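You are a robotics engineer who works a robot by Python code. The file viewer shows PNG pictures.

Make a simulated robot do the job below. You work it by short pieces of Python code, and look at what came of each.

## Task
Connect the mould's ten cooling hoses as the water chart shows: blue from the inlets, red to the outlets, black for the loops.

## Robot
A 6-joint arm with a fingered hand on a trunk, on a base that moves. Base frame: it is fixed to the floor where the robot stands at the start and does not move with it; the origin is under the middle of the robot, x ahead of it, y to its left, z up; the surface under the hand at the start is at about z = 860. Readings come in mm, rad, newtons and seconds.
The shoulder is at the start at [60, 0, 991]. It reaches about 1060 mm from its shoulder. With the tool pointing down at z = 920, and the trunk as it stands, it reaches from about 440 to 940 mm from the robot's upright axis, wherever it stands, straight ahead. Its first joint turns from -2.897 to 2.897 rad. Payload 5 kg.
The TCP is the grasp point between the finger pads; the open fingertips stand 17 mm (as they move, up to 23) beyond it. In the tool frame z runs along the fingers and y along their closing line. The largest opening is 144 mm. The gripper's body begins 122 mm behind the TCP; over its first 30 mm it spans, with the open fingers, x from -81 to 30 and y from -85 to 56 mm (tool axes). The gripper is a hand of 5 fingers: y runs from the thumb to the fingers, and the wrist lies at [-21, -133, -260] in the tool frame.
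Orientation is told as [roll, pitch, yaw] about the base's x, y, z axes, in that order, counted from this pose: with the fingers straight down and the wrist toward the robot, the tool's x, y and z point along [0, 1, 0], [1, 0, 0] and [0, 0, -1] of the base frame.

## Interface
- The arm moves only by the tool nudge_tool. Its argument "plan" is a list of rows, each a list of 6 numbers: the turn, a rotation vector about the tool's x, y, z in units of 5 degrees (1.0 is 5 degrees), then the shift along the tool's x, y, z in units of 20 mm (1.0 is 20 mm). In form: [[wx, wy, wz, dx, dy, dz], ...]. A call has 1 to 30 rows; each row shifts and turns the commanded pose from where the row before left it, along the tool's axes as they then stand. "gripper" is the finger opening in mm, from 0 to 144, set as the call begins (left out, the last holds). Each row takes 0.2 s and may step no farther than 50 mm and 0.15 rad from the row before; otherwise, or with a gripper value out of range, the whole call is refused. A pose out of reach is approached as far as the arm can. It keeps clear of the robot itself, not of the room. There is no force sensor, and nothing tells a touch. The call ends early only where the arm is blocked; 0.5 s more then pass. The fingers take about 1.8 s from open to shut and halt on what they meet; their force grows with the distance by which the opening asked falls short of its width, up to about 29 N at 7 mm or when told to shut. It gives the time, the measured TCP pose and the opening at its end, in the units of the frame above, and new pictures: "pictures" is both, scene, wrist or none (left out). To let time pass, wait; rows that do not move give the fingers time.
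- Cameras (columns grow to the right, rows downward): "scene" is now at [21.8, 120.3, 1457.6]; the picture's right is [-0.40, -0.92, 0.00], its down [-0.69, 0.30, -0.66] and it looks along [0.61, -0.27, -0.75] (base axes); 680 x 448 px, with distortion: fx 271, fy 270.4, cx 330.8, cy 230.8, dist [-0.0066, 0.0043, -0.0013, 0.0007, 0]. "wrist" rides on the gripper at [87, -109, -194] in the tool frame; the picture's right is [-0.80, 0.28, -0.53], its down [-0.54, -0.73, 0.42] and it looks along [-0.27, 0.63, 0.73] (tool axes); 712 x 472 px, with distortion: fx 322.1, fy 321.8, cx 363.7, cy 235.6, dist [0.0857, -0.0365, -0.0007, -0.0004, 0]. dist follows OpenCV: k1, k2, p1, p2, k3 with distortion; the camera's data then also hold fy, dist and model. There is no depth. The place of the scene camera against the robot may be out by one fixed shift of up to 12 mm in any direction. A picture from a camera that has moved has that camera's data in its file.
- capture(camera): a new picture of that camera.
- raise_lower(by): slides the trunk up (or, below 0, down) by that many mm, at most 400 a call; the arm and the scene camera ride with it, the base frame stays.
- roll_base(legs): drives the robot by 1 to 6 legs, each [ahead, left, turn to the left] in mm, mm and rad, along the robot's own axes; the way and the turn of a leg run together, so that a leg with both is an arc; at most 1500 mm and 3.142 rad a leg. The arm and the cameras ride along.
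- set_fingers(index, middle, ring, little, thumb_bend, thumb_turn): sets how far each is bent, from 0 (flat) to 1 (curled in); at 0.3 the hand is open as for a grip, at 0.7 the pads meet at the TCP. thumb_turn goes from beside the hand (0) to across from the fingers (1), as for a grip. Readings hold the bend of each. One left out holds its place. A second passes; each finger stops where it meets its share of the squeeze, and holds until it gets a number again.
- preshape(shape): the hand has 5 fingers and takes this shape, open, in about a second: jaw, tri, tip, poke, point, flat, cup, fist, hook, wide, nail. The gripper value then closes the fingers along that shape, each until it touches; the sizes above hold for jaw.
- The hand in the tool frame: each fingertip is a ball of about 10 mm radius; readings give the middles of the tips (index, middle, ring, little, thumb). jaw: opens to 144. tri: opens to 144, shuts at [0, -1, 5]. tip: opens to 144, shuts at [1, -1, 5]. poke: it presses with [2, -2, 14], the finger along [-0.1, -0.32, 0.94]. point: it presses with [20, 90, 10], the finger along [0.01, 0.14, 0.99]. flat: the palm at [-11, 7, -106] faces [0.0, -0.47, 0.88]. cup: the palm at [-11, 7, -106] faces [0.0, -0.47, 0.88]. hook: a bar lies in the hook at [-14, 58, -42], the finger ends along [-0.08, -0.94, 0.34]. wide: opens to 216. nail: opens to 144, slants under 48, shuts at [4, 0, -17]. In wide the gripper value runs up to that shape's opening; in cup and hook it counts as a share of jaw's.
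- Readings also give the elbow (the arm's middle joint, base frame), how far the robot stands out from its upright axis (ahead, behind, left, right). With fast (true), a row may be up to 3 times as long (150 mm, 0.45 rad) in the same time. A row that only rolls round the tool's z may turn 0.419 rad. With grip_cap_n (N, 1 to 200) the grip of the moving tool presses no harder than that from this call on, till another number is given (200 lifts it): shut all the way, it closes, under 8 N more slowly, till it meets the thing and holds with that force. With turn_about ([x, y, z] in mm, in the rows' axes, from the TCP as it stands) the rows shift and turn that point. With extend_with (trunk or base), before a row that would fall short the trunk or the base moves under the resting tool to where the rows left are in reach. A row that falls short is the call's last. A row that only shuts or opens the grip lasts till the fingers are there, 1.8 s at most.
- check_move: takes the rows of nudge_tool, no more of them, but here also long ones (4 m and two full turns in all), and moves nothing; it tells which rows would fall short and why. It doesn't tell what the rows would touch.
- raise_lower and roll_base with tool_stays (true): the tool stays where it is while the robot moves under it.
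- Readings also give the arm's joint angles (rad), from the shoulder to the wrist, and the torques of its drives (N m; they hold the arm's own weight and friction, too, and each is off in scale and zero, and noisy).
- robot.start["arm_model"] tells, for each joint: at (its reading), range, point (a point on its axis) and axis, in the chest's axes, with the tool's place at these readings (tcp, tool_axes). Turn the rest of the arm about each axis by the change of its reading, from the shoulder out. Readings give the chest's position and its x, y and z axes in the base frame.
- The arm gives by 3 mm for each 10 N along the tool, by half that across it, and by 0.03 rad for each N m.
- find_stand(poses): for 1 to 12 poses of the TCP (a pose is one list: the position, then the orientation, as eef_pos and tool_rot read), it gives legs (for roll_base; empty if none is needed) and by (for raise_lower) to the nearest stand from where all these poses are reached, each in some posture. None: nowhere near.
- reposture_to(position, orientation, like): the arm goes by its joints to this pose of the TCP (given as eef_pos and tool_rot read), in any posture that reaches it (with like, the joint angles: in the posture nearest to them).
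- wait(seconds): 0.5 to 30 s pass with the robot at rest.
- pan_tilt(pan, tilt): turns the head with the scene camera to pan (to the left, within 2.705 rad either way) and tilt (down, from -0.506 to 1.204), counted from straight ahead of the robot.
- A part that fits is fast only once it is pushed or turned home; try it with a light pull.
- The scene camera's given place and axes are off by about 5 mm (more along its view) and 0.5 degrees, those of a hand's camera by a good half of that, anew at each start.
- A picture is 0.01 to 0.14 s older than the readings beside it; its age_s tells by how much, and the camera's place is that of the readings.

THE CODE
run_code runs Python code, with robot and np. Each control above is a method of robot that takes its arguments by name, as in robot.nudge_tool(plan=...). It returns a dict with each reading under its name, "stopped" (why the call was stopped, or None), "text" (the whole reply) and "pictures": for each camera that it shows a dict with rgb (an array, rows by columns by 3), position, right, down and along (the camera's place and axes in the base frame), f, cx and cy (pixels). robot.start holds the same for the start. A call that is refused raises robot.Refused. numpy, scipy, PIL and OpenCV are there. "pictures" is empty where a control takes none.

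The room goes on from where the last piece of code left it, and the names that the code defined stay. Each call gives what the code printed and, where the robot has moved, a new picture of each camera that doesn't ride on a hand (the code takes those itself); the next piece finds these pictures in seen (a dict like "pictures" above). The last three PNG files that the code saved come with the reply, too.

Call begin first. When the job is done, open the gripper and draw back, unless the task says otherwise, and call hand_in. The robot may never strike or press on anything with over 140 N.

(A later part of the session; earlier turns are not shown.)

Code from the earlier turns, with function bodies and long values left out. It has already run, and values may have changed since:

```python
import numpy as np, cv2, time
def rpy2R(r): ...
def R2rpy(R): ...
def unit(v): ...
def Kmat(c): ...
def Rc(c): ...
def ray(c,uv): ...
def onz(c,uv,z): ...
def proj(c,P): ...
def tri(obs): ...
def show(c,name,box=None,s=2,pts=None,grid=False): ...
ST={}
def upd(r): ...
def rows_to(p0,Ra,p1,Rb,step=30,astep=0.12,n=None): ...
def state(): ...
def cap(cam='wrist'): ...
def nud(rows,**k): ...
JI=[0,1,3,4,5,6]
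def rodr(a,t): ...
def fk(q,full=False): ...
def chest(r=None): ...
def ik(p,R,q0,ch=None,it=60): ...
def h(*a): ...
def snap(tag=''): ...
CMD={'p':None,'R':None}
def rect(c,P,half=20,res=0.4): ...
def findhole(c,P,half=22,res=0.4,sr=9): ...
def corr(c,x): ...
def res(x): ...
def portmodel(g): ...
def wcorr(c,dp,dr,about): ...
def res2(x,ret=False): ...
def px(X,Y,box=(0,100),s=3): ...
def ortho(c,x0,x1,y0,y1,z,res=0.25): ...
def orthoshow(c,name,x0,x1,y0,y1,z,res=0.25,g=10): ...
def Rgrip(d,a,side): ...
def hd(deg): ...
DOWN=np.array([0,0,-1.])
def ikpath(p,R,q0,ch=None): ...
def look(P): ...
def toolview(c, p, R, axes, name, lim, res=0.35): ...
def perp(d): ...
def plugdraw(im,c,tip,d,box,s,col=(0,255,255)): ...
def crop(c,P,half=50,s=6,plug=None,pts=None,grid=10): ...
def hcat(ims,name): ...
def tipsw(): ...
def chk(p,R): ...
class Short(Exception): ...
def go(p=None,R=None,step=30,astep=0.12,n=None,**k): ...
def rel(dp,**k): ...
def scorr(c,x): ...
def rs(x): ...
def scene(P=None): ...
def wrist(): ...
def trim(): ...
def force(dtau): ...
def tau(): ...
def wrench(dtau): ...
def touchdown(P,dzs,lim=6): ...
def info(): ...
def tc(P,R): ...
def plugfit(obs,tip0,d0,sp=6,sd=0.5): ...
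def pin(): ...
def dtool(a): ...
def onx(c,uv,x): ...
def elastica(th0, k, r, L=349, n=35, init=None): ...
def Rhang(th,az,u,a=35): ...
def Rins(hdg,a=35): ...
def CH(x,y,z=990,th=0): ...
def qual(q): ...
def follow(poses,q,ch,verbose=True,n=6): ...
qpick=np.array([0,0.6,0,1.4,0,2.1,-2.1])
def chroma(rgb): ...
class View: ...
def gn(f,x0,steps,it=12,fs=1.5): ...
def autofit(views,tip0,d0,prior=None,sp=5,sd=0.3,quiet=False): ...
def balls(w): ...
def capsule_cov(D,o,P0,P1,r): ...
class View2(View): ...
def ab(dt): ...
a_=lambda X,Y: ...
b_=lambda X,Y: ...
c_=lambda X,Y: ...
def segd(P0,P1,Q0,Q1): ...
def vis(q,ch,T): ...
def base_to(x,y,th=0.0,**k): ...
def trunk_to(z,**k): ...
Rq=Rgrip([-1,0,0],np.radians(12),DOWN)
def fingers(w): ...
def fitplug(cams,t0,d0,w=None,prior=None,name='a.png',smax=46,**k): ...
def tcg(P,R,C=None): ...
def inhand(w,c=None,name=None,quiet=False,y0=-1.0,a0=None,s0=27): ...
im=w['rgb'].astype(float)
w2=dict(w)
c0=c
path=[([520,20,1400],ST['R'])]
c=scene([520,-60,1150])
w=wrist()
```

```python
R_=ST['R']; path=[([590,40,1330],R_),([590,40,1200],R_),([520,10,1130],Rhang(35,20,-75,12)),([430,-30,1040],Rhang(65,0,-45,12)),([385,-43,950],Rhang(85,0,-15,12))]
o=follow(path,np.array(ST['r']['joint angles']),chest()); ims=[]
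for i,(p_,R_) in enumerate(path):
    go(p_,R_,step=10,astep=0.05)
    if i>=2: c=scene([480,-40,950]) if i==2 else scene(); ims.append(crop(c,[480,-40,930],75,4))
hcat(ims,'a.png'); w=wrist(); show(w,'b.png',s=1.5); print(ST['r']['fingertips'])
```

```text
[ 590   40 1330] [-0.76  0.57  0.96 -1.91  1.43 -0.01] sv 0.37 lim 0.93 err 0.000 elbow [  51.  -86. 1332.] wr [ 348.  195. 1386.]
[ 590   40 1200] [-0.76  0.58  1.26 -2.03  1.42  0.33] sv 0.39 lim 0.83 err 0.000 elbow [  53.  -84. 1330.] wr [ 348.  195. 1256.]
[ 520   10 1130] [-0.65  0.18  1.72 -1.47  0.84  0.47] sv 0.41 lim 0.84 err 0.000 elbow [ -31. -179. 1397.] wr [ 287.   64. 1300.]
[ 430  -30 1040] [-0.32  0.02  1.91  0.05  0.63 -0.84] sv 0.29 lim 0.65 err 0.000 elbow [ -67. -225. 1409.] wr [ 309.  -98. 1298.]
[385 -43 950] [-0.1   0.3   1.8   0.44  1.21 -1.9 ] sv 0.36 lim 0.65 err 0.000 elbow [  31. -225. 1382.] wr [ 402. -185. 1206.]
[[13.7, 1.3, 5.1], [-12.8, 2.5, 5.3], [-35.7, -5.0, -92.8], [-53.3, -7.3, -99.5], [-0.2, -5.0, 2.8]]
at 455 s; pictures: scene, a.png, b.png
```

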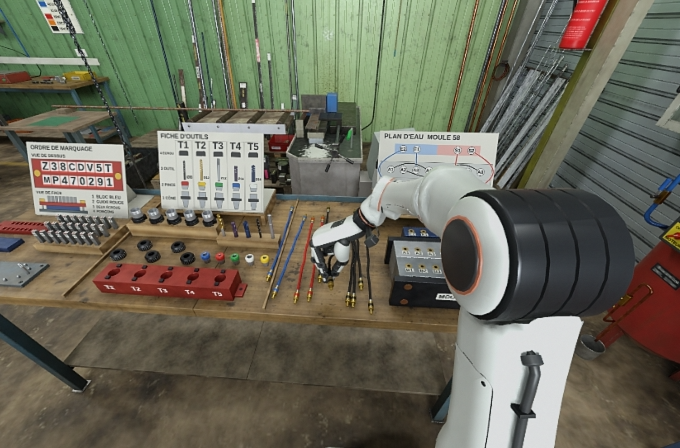

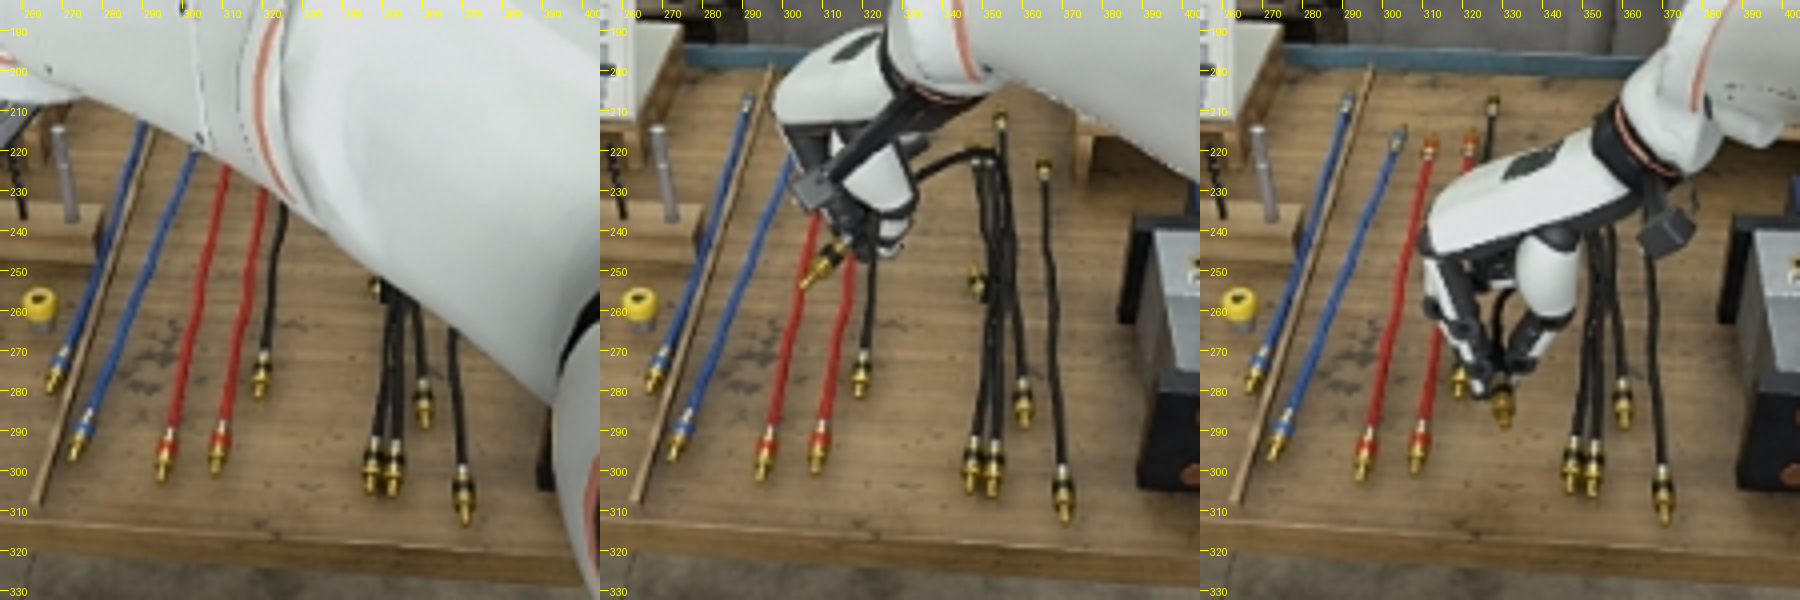

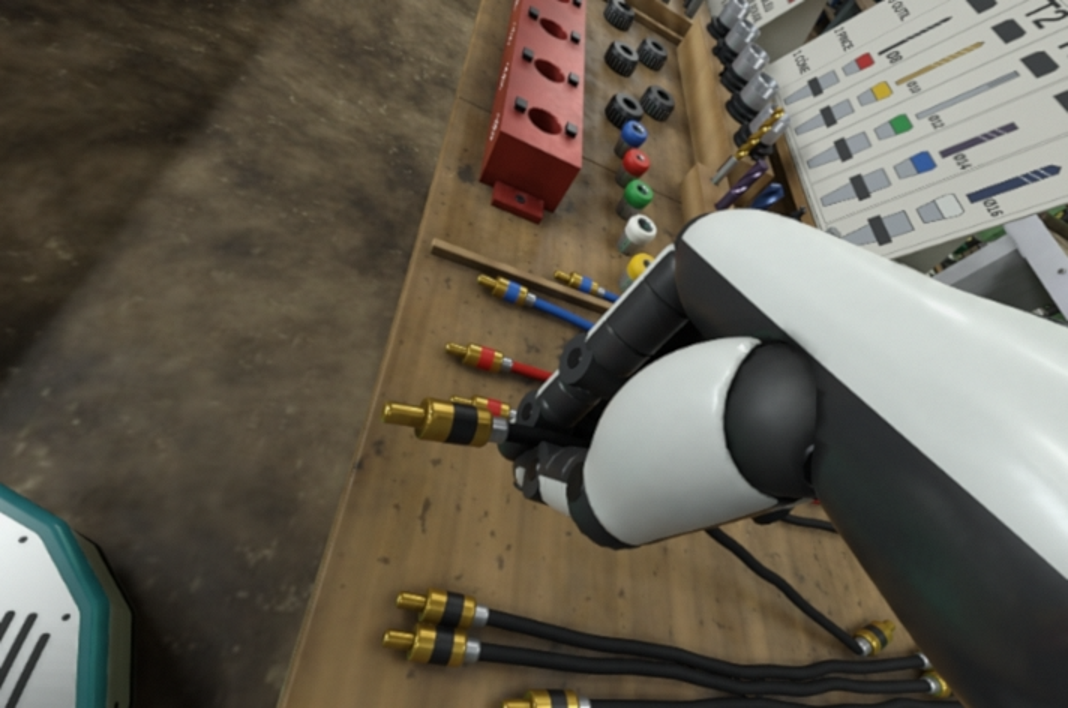

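```python
go([415,-43,890],Rq,step=8,astep=0.04); go(gripper=40); rel([0,0,60],step=10); upd(robot.preshape(shape='tip')); go(gripper=30)
go([480,-150,1100],rpy2R([0,0,0])); w=wrist(); c=scene([550,0,860]); show(w,'b.png',s=1.5); orthoshow(c,'a.png',290,920,-240,230,868,0.6,50)
```

```text
at 468 s; pictures: scene, b.png, a.png
```

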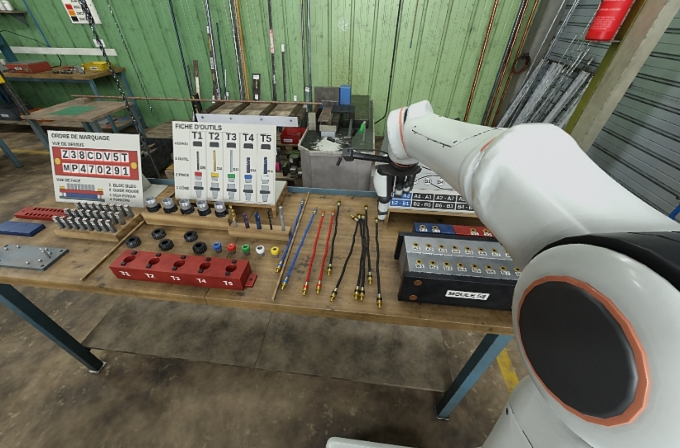

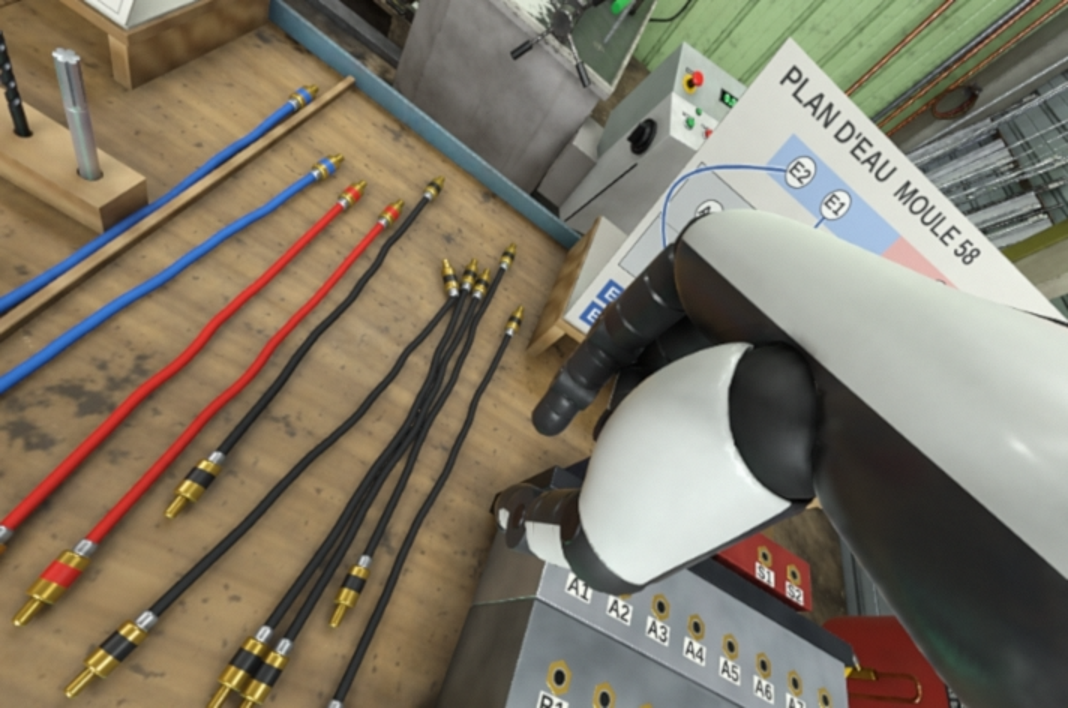

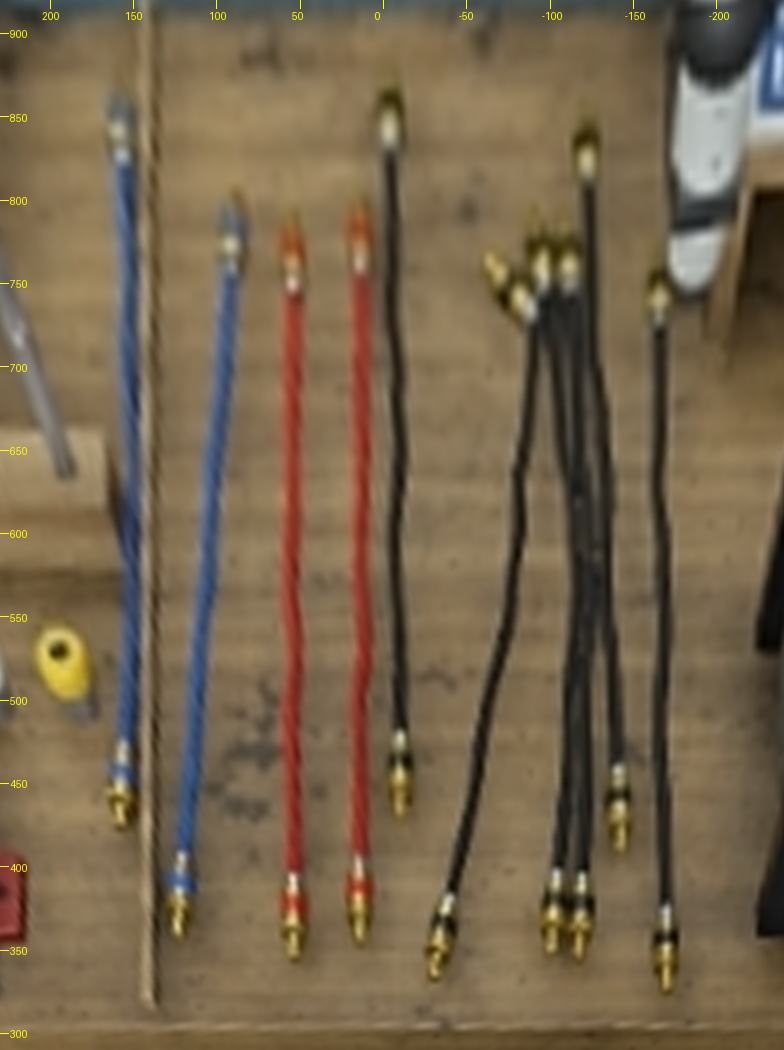

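```python
def turnpath(y):
    return [([310,y,930],Rhang(95,0,-5,15)),([370,y,1080],Rhang(112,0,-25,15)),([470,y+10,1190],Rhang(125,0,-55,15)),([500,y+20,1290],Rhang(128,0,-85,15)),
            ([400,y+20,1300],Rhang(125,0,-130,15)),([340,y,1290],Rhang(125,0,-175,15)),([340,y,1130],Rhang(125,0,-180,15)),([480,y,1040],Rhang(115,0,-180,15)),([590,y,950],Rhang(100,0,-180,15)),([630,y,885],Rhang(90,0,-180,15))]
Rq=Rgrip([-1,0,0],np.radians(15),DOWN)
for ch in [CH(-170,-100,990),CH(-170,13,990),CH(-200,-60,950)]:
    print(ch[0]); q,e=ik([300,13,870],Rq,qpick,ch); print(q); o=follow(turnpath(13),q,ch)
```

```text
[-170. -100.  990.]
[ 0.041  0.293  0.     1.885  0.195  1.57  -2.275]
[310  13 930] [ 0.06  0.28  1.76  0.12  1.75 -2.16] sv 0.49 lim 0.70 err 0.000 elbow [  25. -108. 1319.] wr [ 407. -129. 1167.]
[ 370   13 1080] [ 0.14  0.41  1.32  0.05  2.18 -1.8 ] sv 0.38 lim 0.68 err 0.000 elbow [  64. -124. 1300.] wr [ 471. -181. 1275.]
[ 470   23 1190] [ 0.21  0.48  1.05  0.37  2.   -1.12] sv 0.38 lim 0.69 err 0.000 elbow [  84. -142. 1285.] wr [ 483. -228. 1341.]
[ 500   33 1290] [ 0.2   0.19  1.23  0.54  1.47 -0.48] sv 0.43 lim 0.96 err 0.000 elbow [  -6. -121. 1330.] wr [ 386. -198. 1430.]
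[ 400   33 1300] [-0.2  -0.44  1.8  -0.36  0.88  1.02] sv 0.34 lim 0.76 err 0.000 elbow [-224. -123. 1327.] wr [ 161.  -44. 1451.]
[ 340   13 1290] [-0.79 -0.33  1.74 -1.64  1.91  1.87] sv 0.37 lim 0.73 err 0.000 elbow [-165. -155. 1337.] wr [ 116.  127. 1441.]
[ 340   13 1130] [-0.8  -0.3   2.11 -1.58  1.75  2.34] sv 0.41 lim 0.46 err 0.000 elbow [-156. -147. 1340.] wr [ 127.  146. 1281.]
[ 480   13 1040] [-0.54  0.11  1.83 -1.4   1.45  2.31] sv 0.48 lim 0.49 err 0.000 elbow [ -43.  -59. 1337.] wr [ 296.  146. 1226.]
[590  13 950] [-0.41  0.56  1.33 -1.24  1.51  1.95] sv 0.46 lim 0.74 err 0.000 elbow [  92.  -13. 1270.] wr [ 461.  146. 1177.]
[630  13 885] [-0.36  0.85  0.98 -1.21  1.67  1.67] sv 0.34 lim 0.94 err 0.000 elbow [ 161.    3. 1196.] wr [ 542.  146. 1131.]
[-170.   13.  990.]
[ 0.261  0.335  0.     1.826  0.033  1.726 -2.482]
[310  13 930] [ 0.27  0.33  1.7  -0.05  1.92 -2.39] sv 0.45 lim 0.54 err 0.000 elbow [  35.  -27. 1312.] wr [ 407. -129. 1167.]
[ 370   13 1080] [ 0.32  0.49  1.2  -0.19  2.46 -2.1 ] sv 0.27 lim 0.40 err 0.000 elbow [  80.  -51. 1284.] wr [ 471. -181. 1275.]
[ 470   23 1190] [ 0.39  0.62  0.84  0.21  2.29 -1.32] sv 0.27 lim 0.40 err 0.000 elbow [ 109.  -76. 1255.] wr [ 483. -228. 1341.]
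[ 500   33 1290] [ 0.4   0.31  1.08  0.5   1.72 -0.66] sv 0.34 lim 0.68 err 0.000 elbow [  22.  -43. 1316.] wr [ 386. -198. 1430.]
[ 400   33 1300] [ 0.21 -0.44  1.8   0.12  0.94  0.44] sv 0.37 lim 0.76 err 0.000 elbow [-223.   37. 1327.] wr [ 161.  -44. 1451.]
[ 340   13 1290] [-0.47 -0.51  1.88 -1.41  1.6   1.8 ] sv 0.33 lim 0.66 err 0.000 elbow [-235.  -50. 1318.] wr [ 116.  127. 1441.]
[ 340   13 1130] [-0.51 -0.51  2.27 -1.48  1.46  2.27] sv 0.43 lim 0.30 err 0.000 elbow [-231.  -55. 1318.] wr [ 127.  146. 1281.]
[ 480   13 1040] [-0.32 -0.02  1.97 -1.35  1.22  2.28] sv 0.49 lim 0.33 err 0.000 elbow [ -78.   23. 1345.] wr [ 296.  146. 1226.]
[590  13 950] [-0.23  0.46  1.49 -1.2   1.31  1.94] sv 0.51 lim 0.66 err 0.000 elbow [  75.   56. 1291.] wr [ 461.  146. 1177.]
[630  13 885] [-0.2   0.73  1.17 -1.15  1.47  1.69] sv 0.42 lim 1.10 err 0.000 elbow [ 150.   66. 1227.] wr [ 542.  146. 1131.]
[-200.  -60.  950.]
[ 0.114  0.327  0.     1.73   0.078  1.748 -2.327]
[310  13 930] [ 0.13  0.33  1.59  0.    1.94 -2.23] sv 0.44 lim 0.69 err 0.000 elbow [  11.  -79. 1272.] wr [ 407. -129. 1167.]
[ 370   13 1080] [ 0.2   0.53  1.04 -0.11  2.44 -1.9 ] sv 0.28 lim 0.42 err 0.000 elbow [  69. -101. 1235.] wr [ 471. -181. 1275.]
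[ 470   23 1190] [ 0.26  0.72  0.58  0.26  2.25 -1.08] sv 0.19 lim 0.43 err 0.000 elbow [ 112. -128. 1192.] wr [ 483. -228. 1341.]
[ 500   33 1290] [ 0.26  0.38  0.87  0.46  1.66 -0.44] sv 0.23 lim 0.62 err 0.000 elbow [  21. -103. 1264.] wr [ 386. -198. 1430.]
[ 400   33 1300] [-0.05 -0.34  1.62 -0.21  0.97  0.79] sv 0.39 lim 0.94 err 0.000 elbow [-221.  -64. 1297.] wr [ 161.  -44. 1451.]
[ 340   13 1290] [-0.63 -0.31  1.62 -1.55  1.81  1.76] sv 0.39 lim 0.88 err 0.000 elbow [-196. -101. 1299.] wr [ 116.  127. 1441.]
[ 340   13 1130] [-0.66 -0.32  2.03 -1.54  1.66  2.22] sv 0.43 lim 0.54 err 0.000 elbow [-199. -105. 1298.] wr [ 127.  146. 1281.]
[ 480   13 1040] [-0.44  0.11  1.73 -1.37  1.42  2.18] sv 0.50 lim 0.57 err 0.000 elbow [ -70.  -27. 1298.] wr [ 296.  146. 1226.]
[590  13 950] [-0.33  0.58  1.2  -1.23  1.54  1.8 ] sv 0.43 lim 0.88 err 0.000 elbow [  74.   13. 1225.] wr [ 461.  146. 1177.]
[630  13 885] [-0.29  0.9   0.79 -1.24  1.75  1.49] sv 0.26 lim 0.76 err 0.000 elbow [ 148.   27. 1140.] wr [ 542.  146. 1131.]
at 468 s; pictures: none, as the robot has not moved
```

```python
Rq=Rgrip([-1,0,0],np.radians(15),DOWN)
def Rflat(d,a=15): return Rgrip([d[0],d[1],0],np.radians(a),DOWN)
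def measure_flat(tip0,d0,name='a.png'):
    tip0=np.array([tip0[0],tip0[1],869.]); R=Rflat(d0)
    go(tip0-unit(d0)*25+R[:,1]*35+[0,0,60],R,gripper=34); w=wrist()
    return fitplug([w],tip0,d0,prior=lambda t,d:[(t[2]-869)/0.05,d[2]/0.002],name=name,sp=10)
def drag(tip,d,yend=None,xend=312.5):
    R=Rflat(d); P=tip-d*62; P[2]=875.5
    go(tc(P+[0,0,22],R),R,gripper=9); trim(); go(tc(P,R),step=6)
    yend=tip[1] if yend is None else yend
    P1=tip-d*38; P1[2]=875.5; go(tc(P1,R),step=6)
    go(tc([xend+25,yend,875.5],Rq),Rq,step=7,astep=0.03); go(tc([xend,yend,875.5],Rq),step=5); go(gripper=30)
    go(tc([xend-14,yend+3,893],Rq),step=8); w=wrist(); c=scene([290,yend,865])
    return fitplug([w,c],[xend-41,yend,865],[-1,0,-0.08],w,name='b.png')
trunk_to(990); go([400,-100,1100],Rflat([-1,1,0])); base_to(-170,-90); go([380,30,1000],Rq); state()
tip,d=measure_flat([355,13.5],[-1,0,0])
tip,d=drag(tip,d)
```

```text
t 475.4 p [380.6  30.  999.6] rpy [ 0.259 -0.003  1.572] w 30.6 q [ 0.026  0.386  0.     1.419  0.005  1.957 -2.215] base [-170.0, -93.0, 0.003] chest [-170.4, -89.8, 990.7]
fit tip [354.948  15.924 868.997] d [-1.   -0.02  0.  ] rms 0.70 sd [0.067 0.075 0.071 0.009 0.002]
trim [ 0.914  0.772 -0.196] [ 0.001 -0.    -0.005]
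fit tip [267.321  16.551 863.865] d [-0.999  0.021 -0.031] rms 0.84 sd [0.205 0.34  0.728 0.015 0.03 ]
at 487 s; pictures: scene, a.png, b.png
```

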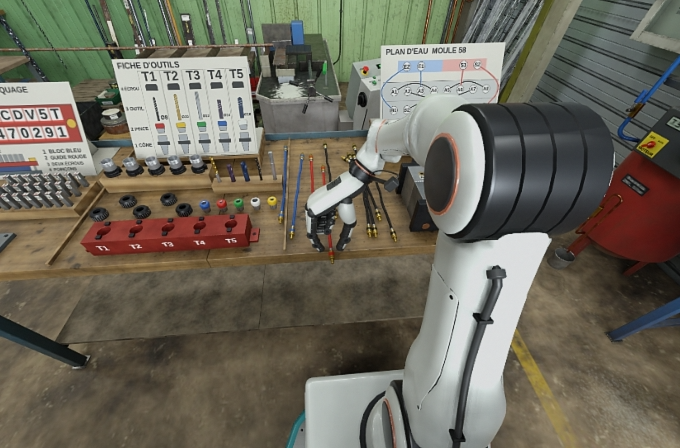

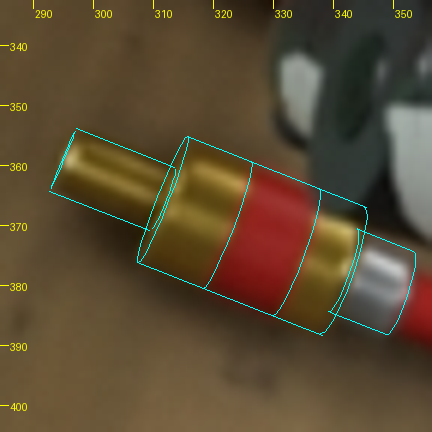

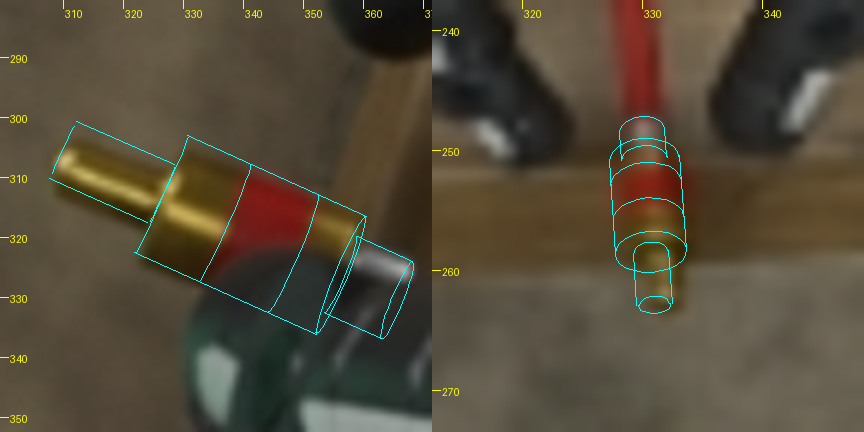

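```python
src=open('lib6.py').read().replace("(lab==2)*(lat/8)**2]","(lab==2)*(lat/8)**2,(lab==3)*lat/8,(lab==3)*(lat/8)**2]").replace("10,5,5,20,.01,1,1]","10,5,5,20,2,2,.01,1,1]").replace("return ((s.pred-Y)/8*s.wt).ravel()","return ((s.pred-Y)/8*s.wt*[1,0.5]).ravel()")
src=src[:src.index('def fingers')]; open('lib6.py','w').write(src); exec(src)
w=wrist(); c=scene(); tip,d=fitplug([w,c],tip,d,w,name='b.png')
def held(): 
    T=np.array(ST['r']['fingertips']); return T[0,1]-T[4,1]
def pinch_edge(tip,d,s=27.5):
    g=tip-s*d; R=Rgrip(d,np.radians(15),DOWN); C=np.array([1,-1,3.0])
    go(tcg([g[0],g[1],885],R,C),R,step=6); t0=tau(); go(tcg(g,R,C),step=5); print('F',force(tau()-t0)); go(gripper=0); rel([0,0,15],step=5); print('sep',held())
    return inhand(wrist(),a0=15,s0=s)
i0=pinch_edge(tip,d)
def turn(y,y2=None):
    y2=y if y2 is None else y2
    P=turnpath(y)[:4]+turnpath(y2)[4:]; ims=[]
    for i,(p_,R_) in enumerate(P):
        go(p_,R_,step=12,astep=0.05)
        if i in (3,5): upd(robot.wait(seconds=1.5))
        if held()<24: raise Short('lost grip at %d'%i)
        if i in (3,6): c=scene([420,y2,1050]); ims.append(crop(c,[420,y2,1050],120,2))
    return ims
ims=turn(15); w=wrist(); c=scene([400,15,865]); hcat([i0]+ims+[crop(c,[420,15,865],80,3)],'a.png'); show(w,'c.png',s=1)
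```

```text
fit tip [267.758  17.169 863.233] d [-0.997  0.058 -0.053] rms 0.54 sd [0.242 0.436 0.918 0.019 0.04 ]
F [ 0.615  0.748 -0.748]
sep 29.6
in hand: tip [28.072 -3.084  7.153] a 17.9 b -4.3 s 27.8 grip pt [ 1.649 -0.994 -1.362] w 11.1 world d [-0.994 -0.022 -0.104]
at 531 s; pictures: scene, b.png, a.png, c.png
```

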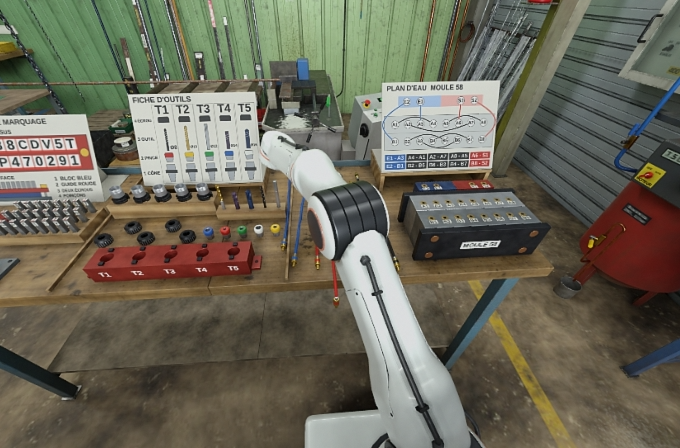

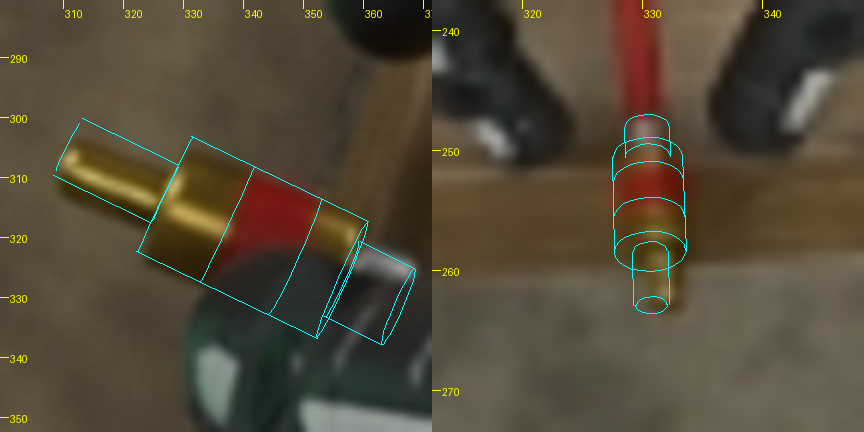

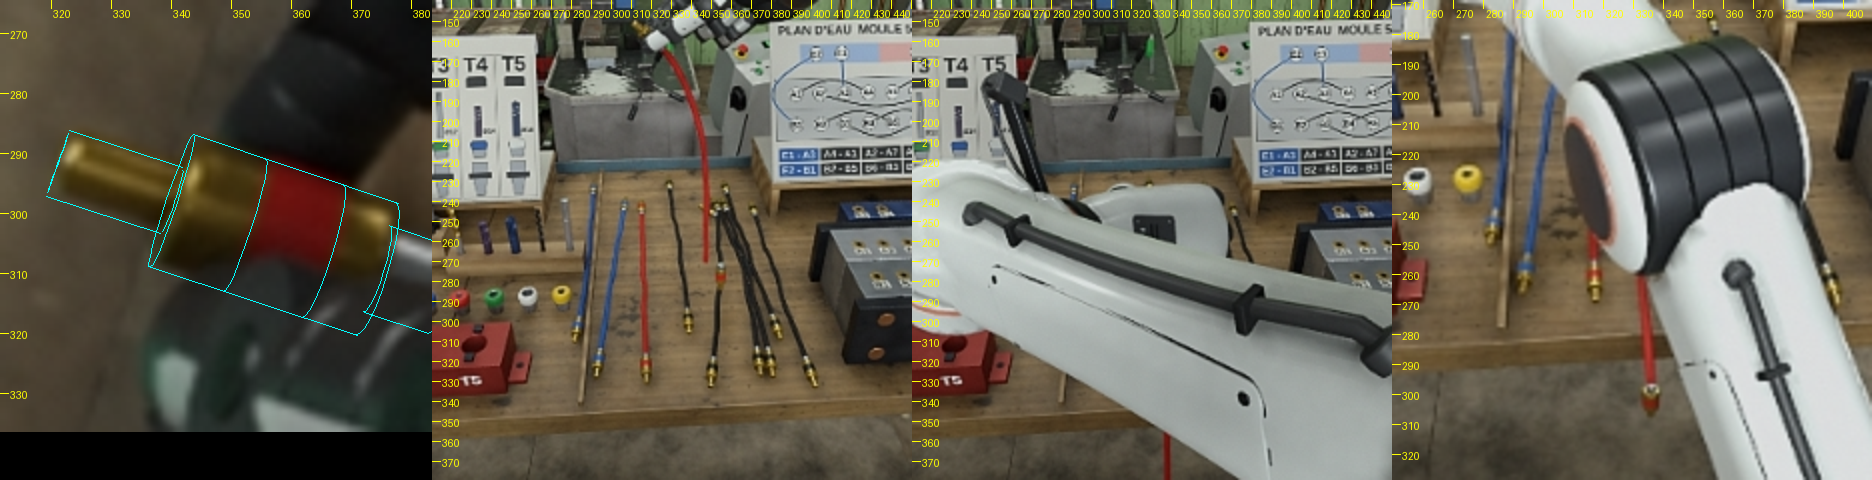

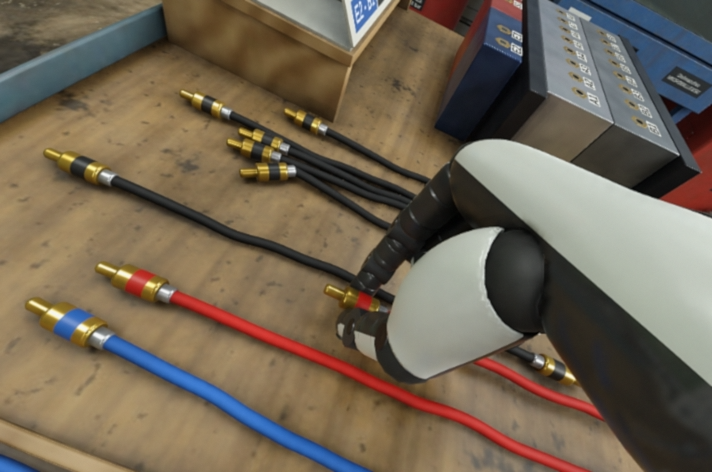

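```python
go(tc([630,15,876],CMD['R']),step=4); go(gripper=30); rel([0,0,60],step=12)
go([450,15,1100],Rhang(40,0,-90,15)); upd(robot.wait(seconds=1)); c=scene([270,15,850]); crop(c,[300,15,850],40,8).save('a.png')
for P,hs in [([266,15,838],[-55]),([230,-537,740],[-45])]:
  for bx in [-300,-230]:
    for dy in [-200,-100,0]:
      for z in [760,680,600]:
        ch=CH(bx,P[1]+dy,z); q,e=ik(P,Rins(hs[0],45),[0,0.1,0,1.8,-1.0,0.7,-0.5],ch)
        if e<1e-3: print(bx,dy,z,q[JI].round(2),'sv %.2f lim %.2f'%qual(q),'vis %.0f'%vis(q,ch,P))
```

```text
-300 -200 760 [-0.72 -0.13  1.99 -1.27  0.97  0.12] sv 0.47 lim 0.58 vis -56
-300 -200 680 [-0.72 -0.15  1.81 -1.18  1.1  -0.12] sv 0.52 lim 0.75 vis -45
-300 -200 600 [-0.72 -0.13  1.59 -1.14  1.26 -0.35] sv 0.53 lim 0.97 vis -31
-300 -100 760 [-0.49 -0.29  2.14 -1.13  0.76 -0.01] sv 0.37 lim 0.43 vis -49
-300 -100 680 [-0.49 -0.31  1.96 -1.01  0.92 -0.28] sv 0.43 lim 0.61 vis -33
-300 -100 600 [-0.49 -0.28  1.74 -0.95  1.09 -0.5 ] sv 0.48 lim 0.83 vis -16
-300 0 760 [-0.2  -0.4   2.22 -0.81  0.54 -0.35] sv 0.25 lim 0.35 vis -31
-300 0 680 [-0.2  -0.41  2.04 -0.68  0.74 -0.61] sv 0.32 lim 0.53 vis -14
-300 0 600 [-0.2  -0.38  1.82 -0.65  0.94 -0.79] sv 0.39 lim 0.75 vis 2
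-230 -200 760 [-0.85 -0.27  2.12 -1.32  1.1   0.16] sv 0.52 lim 0.45 vis -42
-230 -200 680 [-0.85 -0.29  1.94 -1.26  1.24 -0.08] sv 0.54 lim 0.63 vis -53
-230 -200 600 [-0.85 -0.26  1.72 -1.24  1.39 -0.3 ] sv 0.51 lim 0.84 vis -37
-230 -100 760 [-0.61 -0.47  2.28 -1.18  0.9  -0.  ] sv 0.41 lim 0.29 vis -49
-230 -100 680 [-0.61 -0.48  2.09 -1.09  1.06 -0.25] sv 0.45 lim 0.48 vis -42
-230 -100 600 [-0.61 -0.45  1.87 -1.05  1.22 -0.46] sv 0.47 lim 0.70 vis -20
-230 0 760 [-0.26 -0.61  2.37 -0.83  0.65 -0.38] sv 0.27 lim 0.20 vis -38
-230 0 680 [-0.26 -0.61  2.17 -0.73  0.84 -0.61] sv 0.32 lim 0.40 vis -18
-230 0 600 [-0.26 -0.57  1.94 -0.71  1.03 -0.78] sv 0.36 lim 0.62 vis 1
-300 -200 760 [-0.72 -0.2   2.3  -1.45  0.67  0.45] sv 0.32 lim 0.26 vis -37
-300 -200 680 [-0.72 -0.28  2.17 -1.2   0.78  0.09] sv 0.37 lim 0.39 vis -48
-300 -200 600 [-0.72 -0.31  2.   -1.07  0.93 -0.19] sv 0.43 lim 0.57 vis -44
-300 -100 760 [-0.45 -0.37  2.45 -1.32  0.43  0.3 ] sv 0.19 lim 0.12 vis -49
-300 -100 680 [-0.45 -0.45  2.31 -0.94  0.57 -0.2 ] sv 0.26 lim 0.26 vis -43
-300 -100 600 [-0.45 -0.47  2.12 -0.79  0.76 -0.49] sv 0.33 lim 0.44 vis -26
-300 0 760 [-0.1  -0.47  2.52 -0.46  0.15 -0.61] sv 0.07 lim 0.05 vis -22
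-300 0 680 [-0.1  -0.54  2.37 -0.26  0.41 -0.95] sv 0.17 lim 0.20 vis -12
-300 0 600 [-0.1  -0.56  2.18 -0.27  0.64 -1.07] sv 0.25 lim 0.39 vis 3
-230 -200 760 [-0.88 -0.35  2.43 -1.44  0.83  0.44] sv 0.38 lim 0.13 vis -18
-230 -200 680 [-0.88 -0.43  2.29 -1.26  0.95  0.12] sv 0.44 lim 0.28 vis -35
-230 -200 600 [-0.88 -0.45  2.11 -1.17  1.1  -0.14] sv 0.48 lim 0.46 vis -49
-230 -100 680 [-0.59 -0.66  2.43 -1.01  0.75 -0.18] sv 0.30 lim 0.13 vis -52
-230 -100 600 [-0.59 -0.66  2.24 -0.91  0.92 -0.43] sv 0.34 lim 0.33 vis -36
-230 0 680 [-0.13 -0.79  2.5  -0.33  0.54 -0.94] sv 0.18 lim 0.07 vis -15
-230 0 600 [-0.13 -0.77  2.3  -0.34  0.76 -1.06] sv 0.24 lim 0.27 vis -0
at 541 s; pictures: scene, a.png
```

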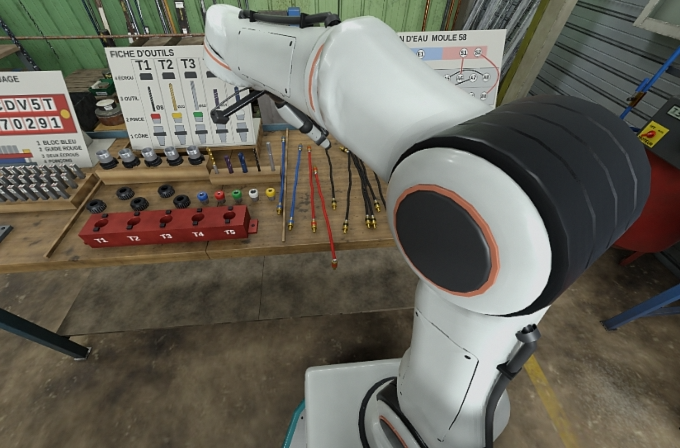

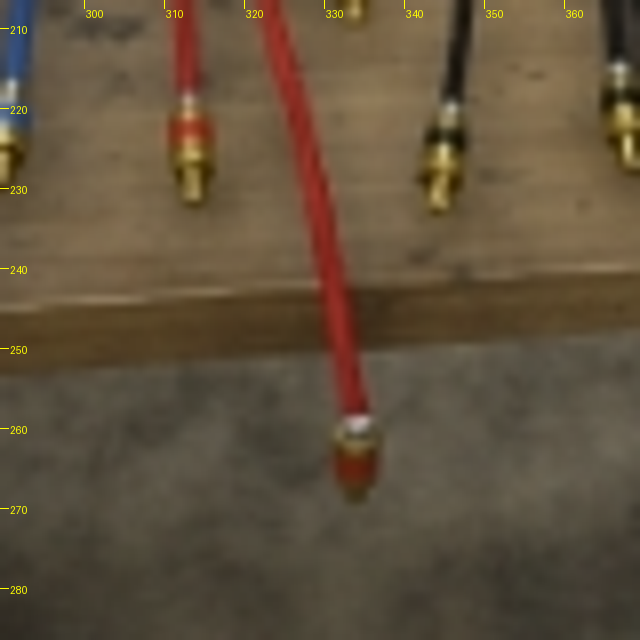

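```python
c0=c; Rh=Rins(-55,45)
base_to(-290,-95); trunk_to(900)
go([270,30,1020],Rins(-70,45)); trunk_to(720,tool_stays=True); state()
G=np.array([258,5,838.])
go(G+[-10,75,25],Rins(-80,45),gripper=40); w1=wrist()
go(G-hd(-45)*55+[0,0,10],Rins(-40,45)); w2=wrist(); state()
hcat([crop(w1,G,60,5),crop(w2,G,60,5)],'a.png'); print(onz(c0,(334,259.5),857))
```

```text
t 549.0 p [ 268.5   31.3 1019.3] rpy [-0.788 -0.001  0.349] w 31.0 q [-0.644 -0.077  0.     1.384 -1.297  1.573 -0.45 ] base [-291.1, -96.7, 0.0] chest [-292.1, -94.9, 717.8]
Traceback (most recent call last):
  File "code64", line 6, in <module>
    go(G-hd(-45)*55+[0,0,10],Rins(-40,45)); w2=wrist(); state()
    ~~^^^^^^^^^^^^^^^^^^^^^^^^^^^^^^^^^^^^
  File "code16", line 8, in go
    if not t.startswith('every row'): raise Short(t)
                                      ^^^^^^^^^^^^^^
Short: would fall short: row 6 (row 6: the arm would meet the robot's body; short by 5.0 mm and 0.07 rad; the last pose is in reach with the trunk moved by 150.0 mm; with extend_with the robot looks for a place from which the rows are in reach)
fingertips at the last pose, as now bent (base frame): [[242.0, 65.0, 843.0], [187.0, 65.0, 904.0], [189.0, 56.0, 928.0], [193.0, 52.0, 947.0], [202.0, 18.0, 845.0]]
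at 551 s; pictures: scene
```

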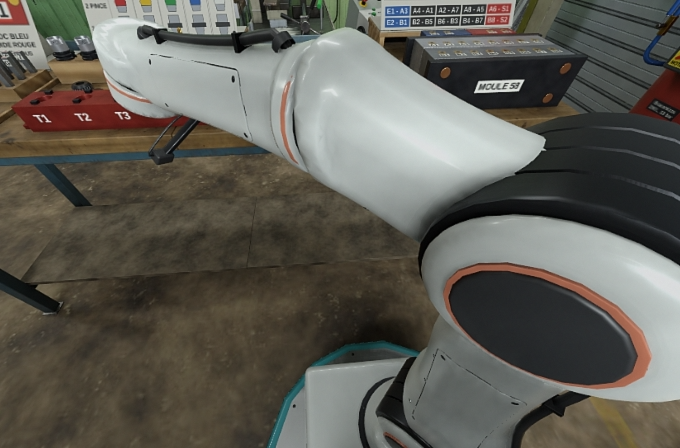

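```python
base_to(-290,-200,tool_stays=True); state(); w1=wrist()
go(G-hd(-45)*45+[0,0,10],Rins(-40,45)); w2=wrist(); state()
hcat([crop(w1,G,60,5),crop(w2,G,60,5)],'a.png'); print(onz(c0,(334,259.5),857))
```

```text
t 553.2 p [246.6  79.9 863.1] rpy [-0.787 -0.001  0.172] w 39.7 q [-0.927  0.223  0.     1.424 -1.529  1.782  0.017] base [-289.4, -200.4, -0.001] chest [-289.4, -200.3, 718.5]
t 554.9 p [228.8  36.2 847.6] rpy [-0.792 -0.001  0.877] w 39.8 q [-0.787 -0.305  0.     2.025 -1.075  0.887 -0.166] base [-289.5, -200.3, -0.001] chest [-289.8, -200.6, 718.5]
[253.176   7.271 857.   ]
at 555 s; pictures: scene, a.png
```

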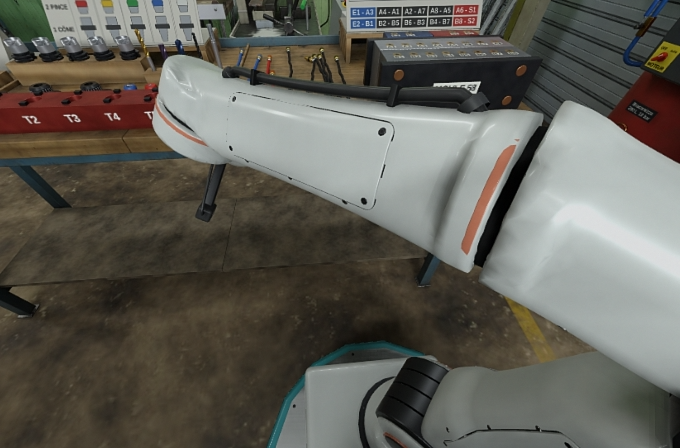

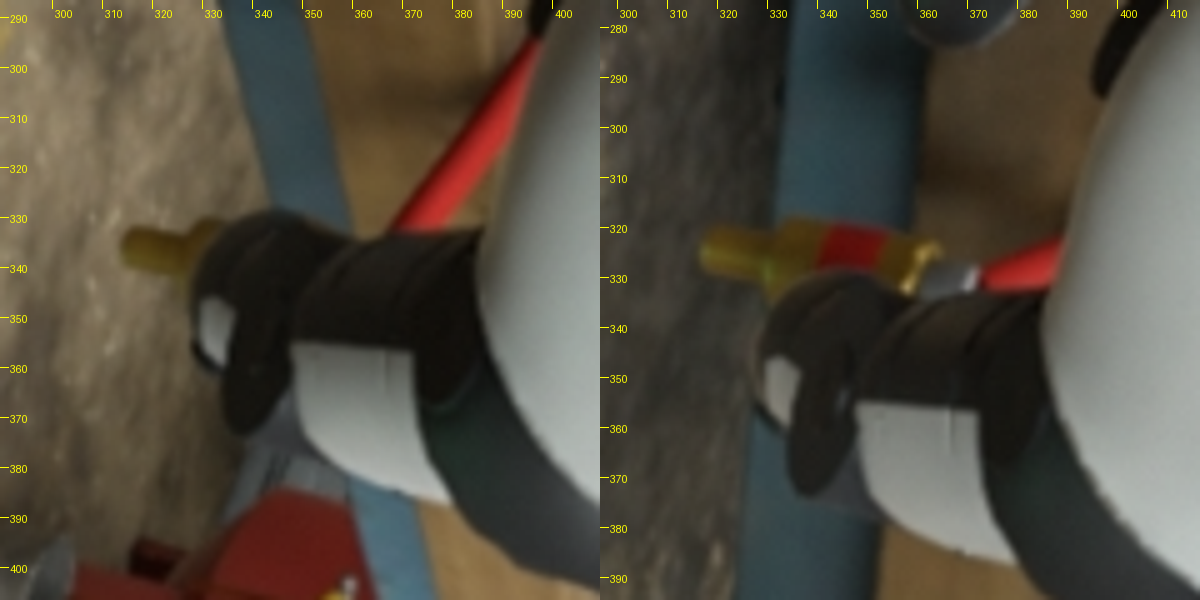

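```python
def look2(G,hs=(-85,-35),a=45,up=52,back=25):
    W=[]
    for h_ in hs:
        go(np.array(G)-hd(h_)*back+[0,0,up],Rins(h_,a),step=20,astep=0.1); W.append(wrist())
    return W
G=np.array([255,6,838.]); rel([0,0,45]); W=look2(G,(-35,-85))
tip,d=fitplug(W,G+[0,0,-28],DOWN,sp=12)
```

```text
fit tip [258.195   6.747 809.12 ] d [-0.194  0.    -0.981] rms 1.33 sd [0.181 0.126 0.147 0.008 0.011]
at 559 s; pictures: scene, a.png
```

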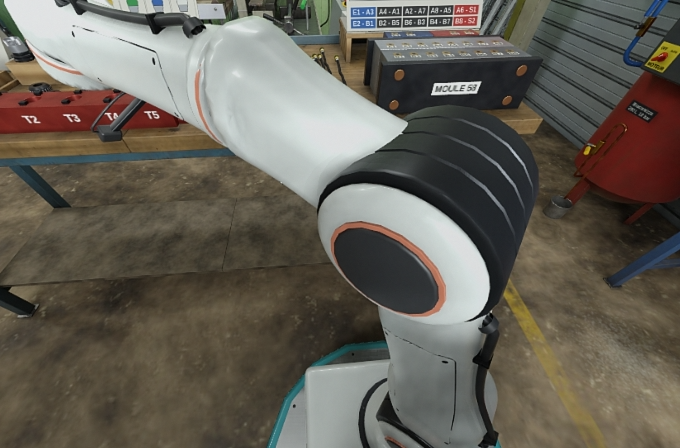

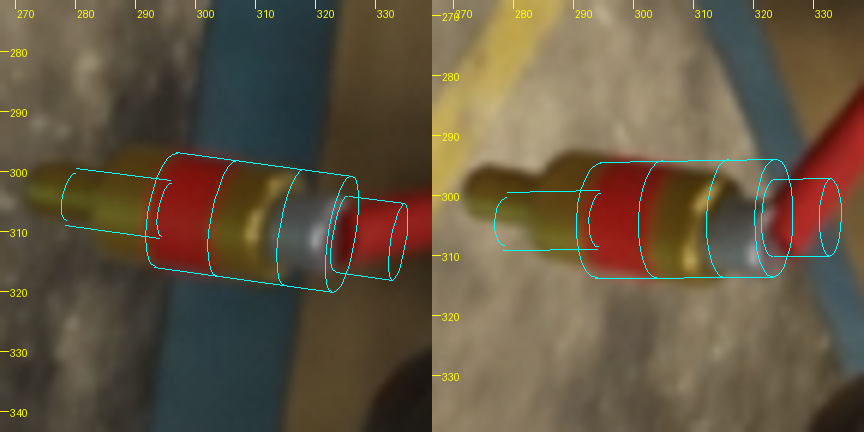

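```python
def coarse(cams,t0,d0,rng=15,st=3.0):
    """2D search per view, then triangulate the plug's middle"""
    obs=[]; t0=np.array(t0,float); d0=unit(d0); mid=t0-24*d0
    for c in cams:
        dist=np.linalg.norm(mid-c['position']); V=View2(c,t0,d0,smax=48,sig=1.4,pad=rng*c['f']/dist+3,ss=1).setup(fingers(c) if 'tips' in c else [])
        e1=unit(np.cross(d0,mid-c['position'])); e2=unit(np.cross(e1,mid-c['position'])); best=(1e18,None)
        for u in np.arange(-rng,rng+.1,st):
            for v in np.arange(-rng,rng+.1,st):
                r_=V.res(t0+u*e1+v*e2,d0); co=V.co; cost=np.sqrt(1+r_**2).sum()
                if min(co[0,0],co[1,0])<20 or max(abs(co[0,1]),abs(co[1,1]))>0.75*max(co[0,0],co[1,0]): cost*=1.3
                if cost<best[0]: best=(cost,mid+u*e1+v*e2)
        obs.append((c,proj(c,best[1])))
    if len(obs)==1: return best[1]+24*d0
    A=np.eye(3)*1e-3; b=mid*1e-3
    for c,uv in obs:
        dd=ray(c,uv); M=np.eye(3)-np.outer(dd,dd); A=A+M; b=b+M@c['position']
    return np.linalg.solve(A,b)+24*d0
tt=time.time(); t1=coarse(W,G+[0,0,-28],DOWN); print(t1,time.time()-tt); tip,d=fitplug(W,t1,DOWN,sp=6,sd=0.15)
```

```text
[260.594   8.033 801.387] 0.877892255783081
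fit tip [263.055   7.166 801.363] d [ 0.022  0.017 -1.   ] rms 0.91 sd [0.186 0.113 0.141 0.008 0.011]
at 559 s; pictures: a.png
```

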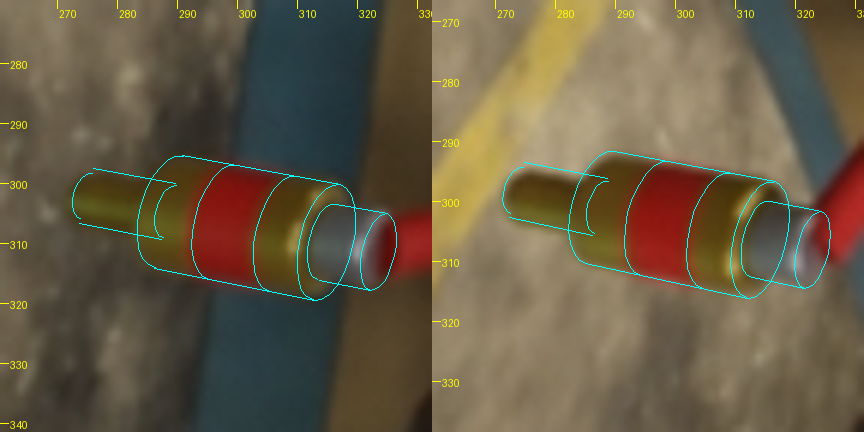

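```python
CG=np.array([1,-1,3.0])
def grab_hanging(tip,d,h_=-55,a=45,s=30):
    R=Rgrip(d,np.radians(a),hd(h_)); g=tip-s*d; sdir=np.cross(d,R[:,1])
    go(tcg(g-sdir*32+[0,0,50],R,CG),R,step=20,astep=0.1,gripper=32); go(tcg(g-sdir*32,R,CG),step=15); trim()
    go(tcg(g,R,CG),step=8); w=wrist(); print('pos err',w['p']-CMD['p']); i0=crop(w,g,36,6,(tip,d))
    go(gripper=0); print('sep',held()); return i0
i0=grab_hanging(tip,d); w=wrist(); i1=inhand(w,a0=45,s0=30)
rel([0,0,40],step=8); w=wrist(); i2=inhand(w); hcat([i0,i1,i2],'a.png'); print(held())
```

```text
trim [ 0.431 -0.468 -1.244] [-0.003 -0.002  0.003]
pos err [ 0.474 -0.191  1.091]
sep 29.6
in hand: tip [23.922 -1.579 25.004] a 45.2 b -1.1 s 31.8 grip pt [ 1.513 -0.986  2.469] w 9.3 world d [ 0.007  0.003 -1.   ]
in hand: tip [24.052 -2.203 25.409] a 47.1 b -2.1 s 32.1 grip pt [ 2.192 -1.013  1.91 ] w 8.4 world d [ 0.012 -0.036 -0.999]
30.3
at 567 s; pictures: scene, a.png
```

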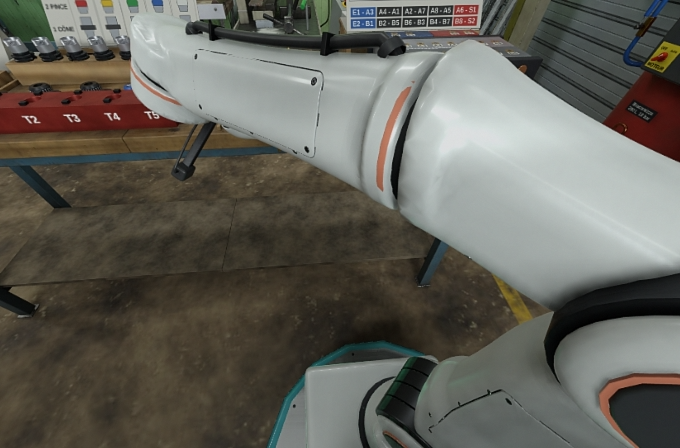

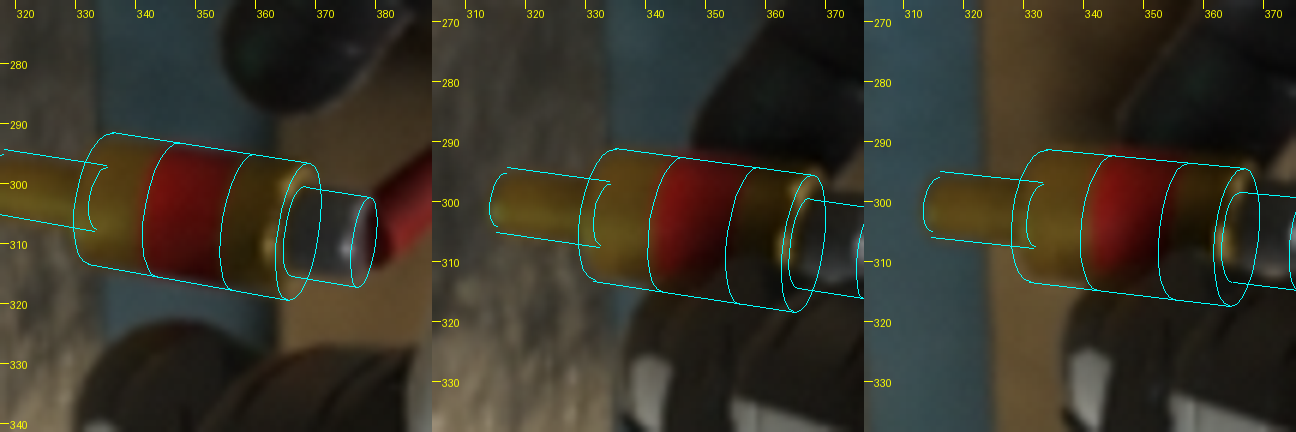

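```python
go([290,5,960],step=12); trunk_to(870); go([400,10,1130],step=12); print(held()); trunk_to(1000); state()
go([430,10,1310],step=10); upd(robot.wait(seconds=1.5)); w=wrist(); i1=inhand(w); print(held()); c=scene([430,10,1100])
go([270,-120,1300],step=12); upd(robot.wait(seconds=1.5)); w=wrist(); i2=inhand(w); c2=scene([270,-120,1100])
hcat([i1,i2,crop(c,[430,10,1100],108,2),crop(c2,[270,-120,1100],108,2)],'a.png'); show(w,'b.png',s=1)
```

```text
15.3
t 578.2 p [ 399.3   10.2 1263. ] rpy [-0.779 -0.026  0.611] w 0.2 q [-0.567  0.178  0.     1.196 -1.009  1.206 -0.503] base [-289.5, -200.3, -0.001] chest [-287.9, -200.3, 999.9]
in hand: tip [ 42.171 -29.79  -24.998] a 8.9 b -37.1 s 47.6 grip pt [  4.649  -1.018 -30.845] w 0.2 world d [-0.752  0.054 -0.657]
14.200000000000001
in hand: tip [ 46.897 -33.875 -35.861] a 4.3 b -36.4 s 55.3 grip pt [  2.501  -1.004 -39.196] w 0.2 world d [-0.776  0.104 -0.623]
at 594 s; pictures: scene, a.png, b.png
```

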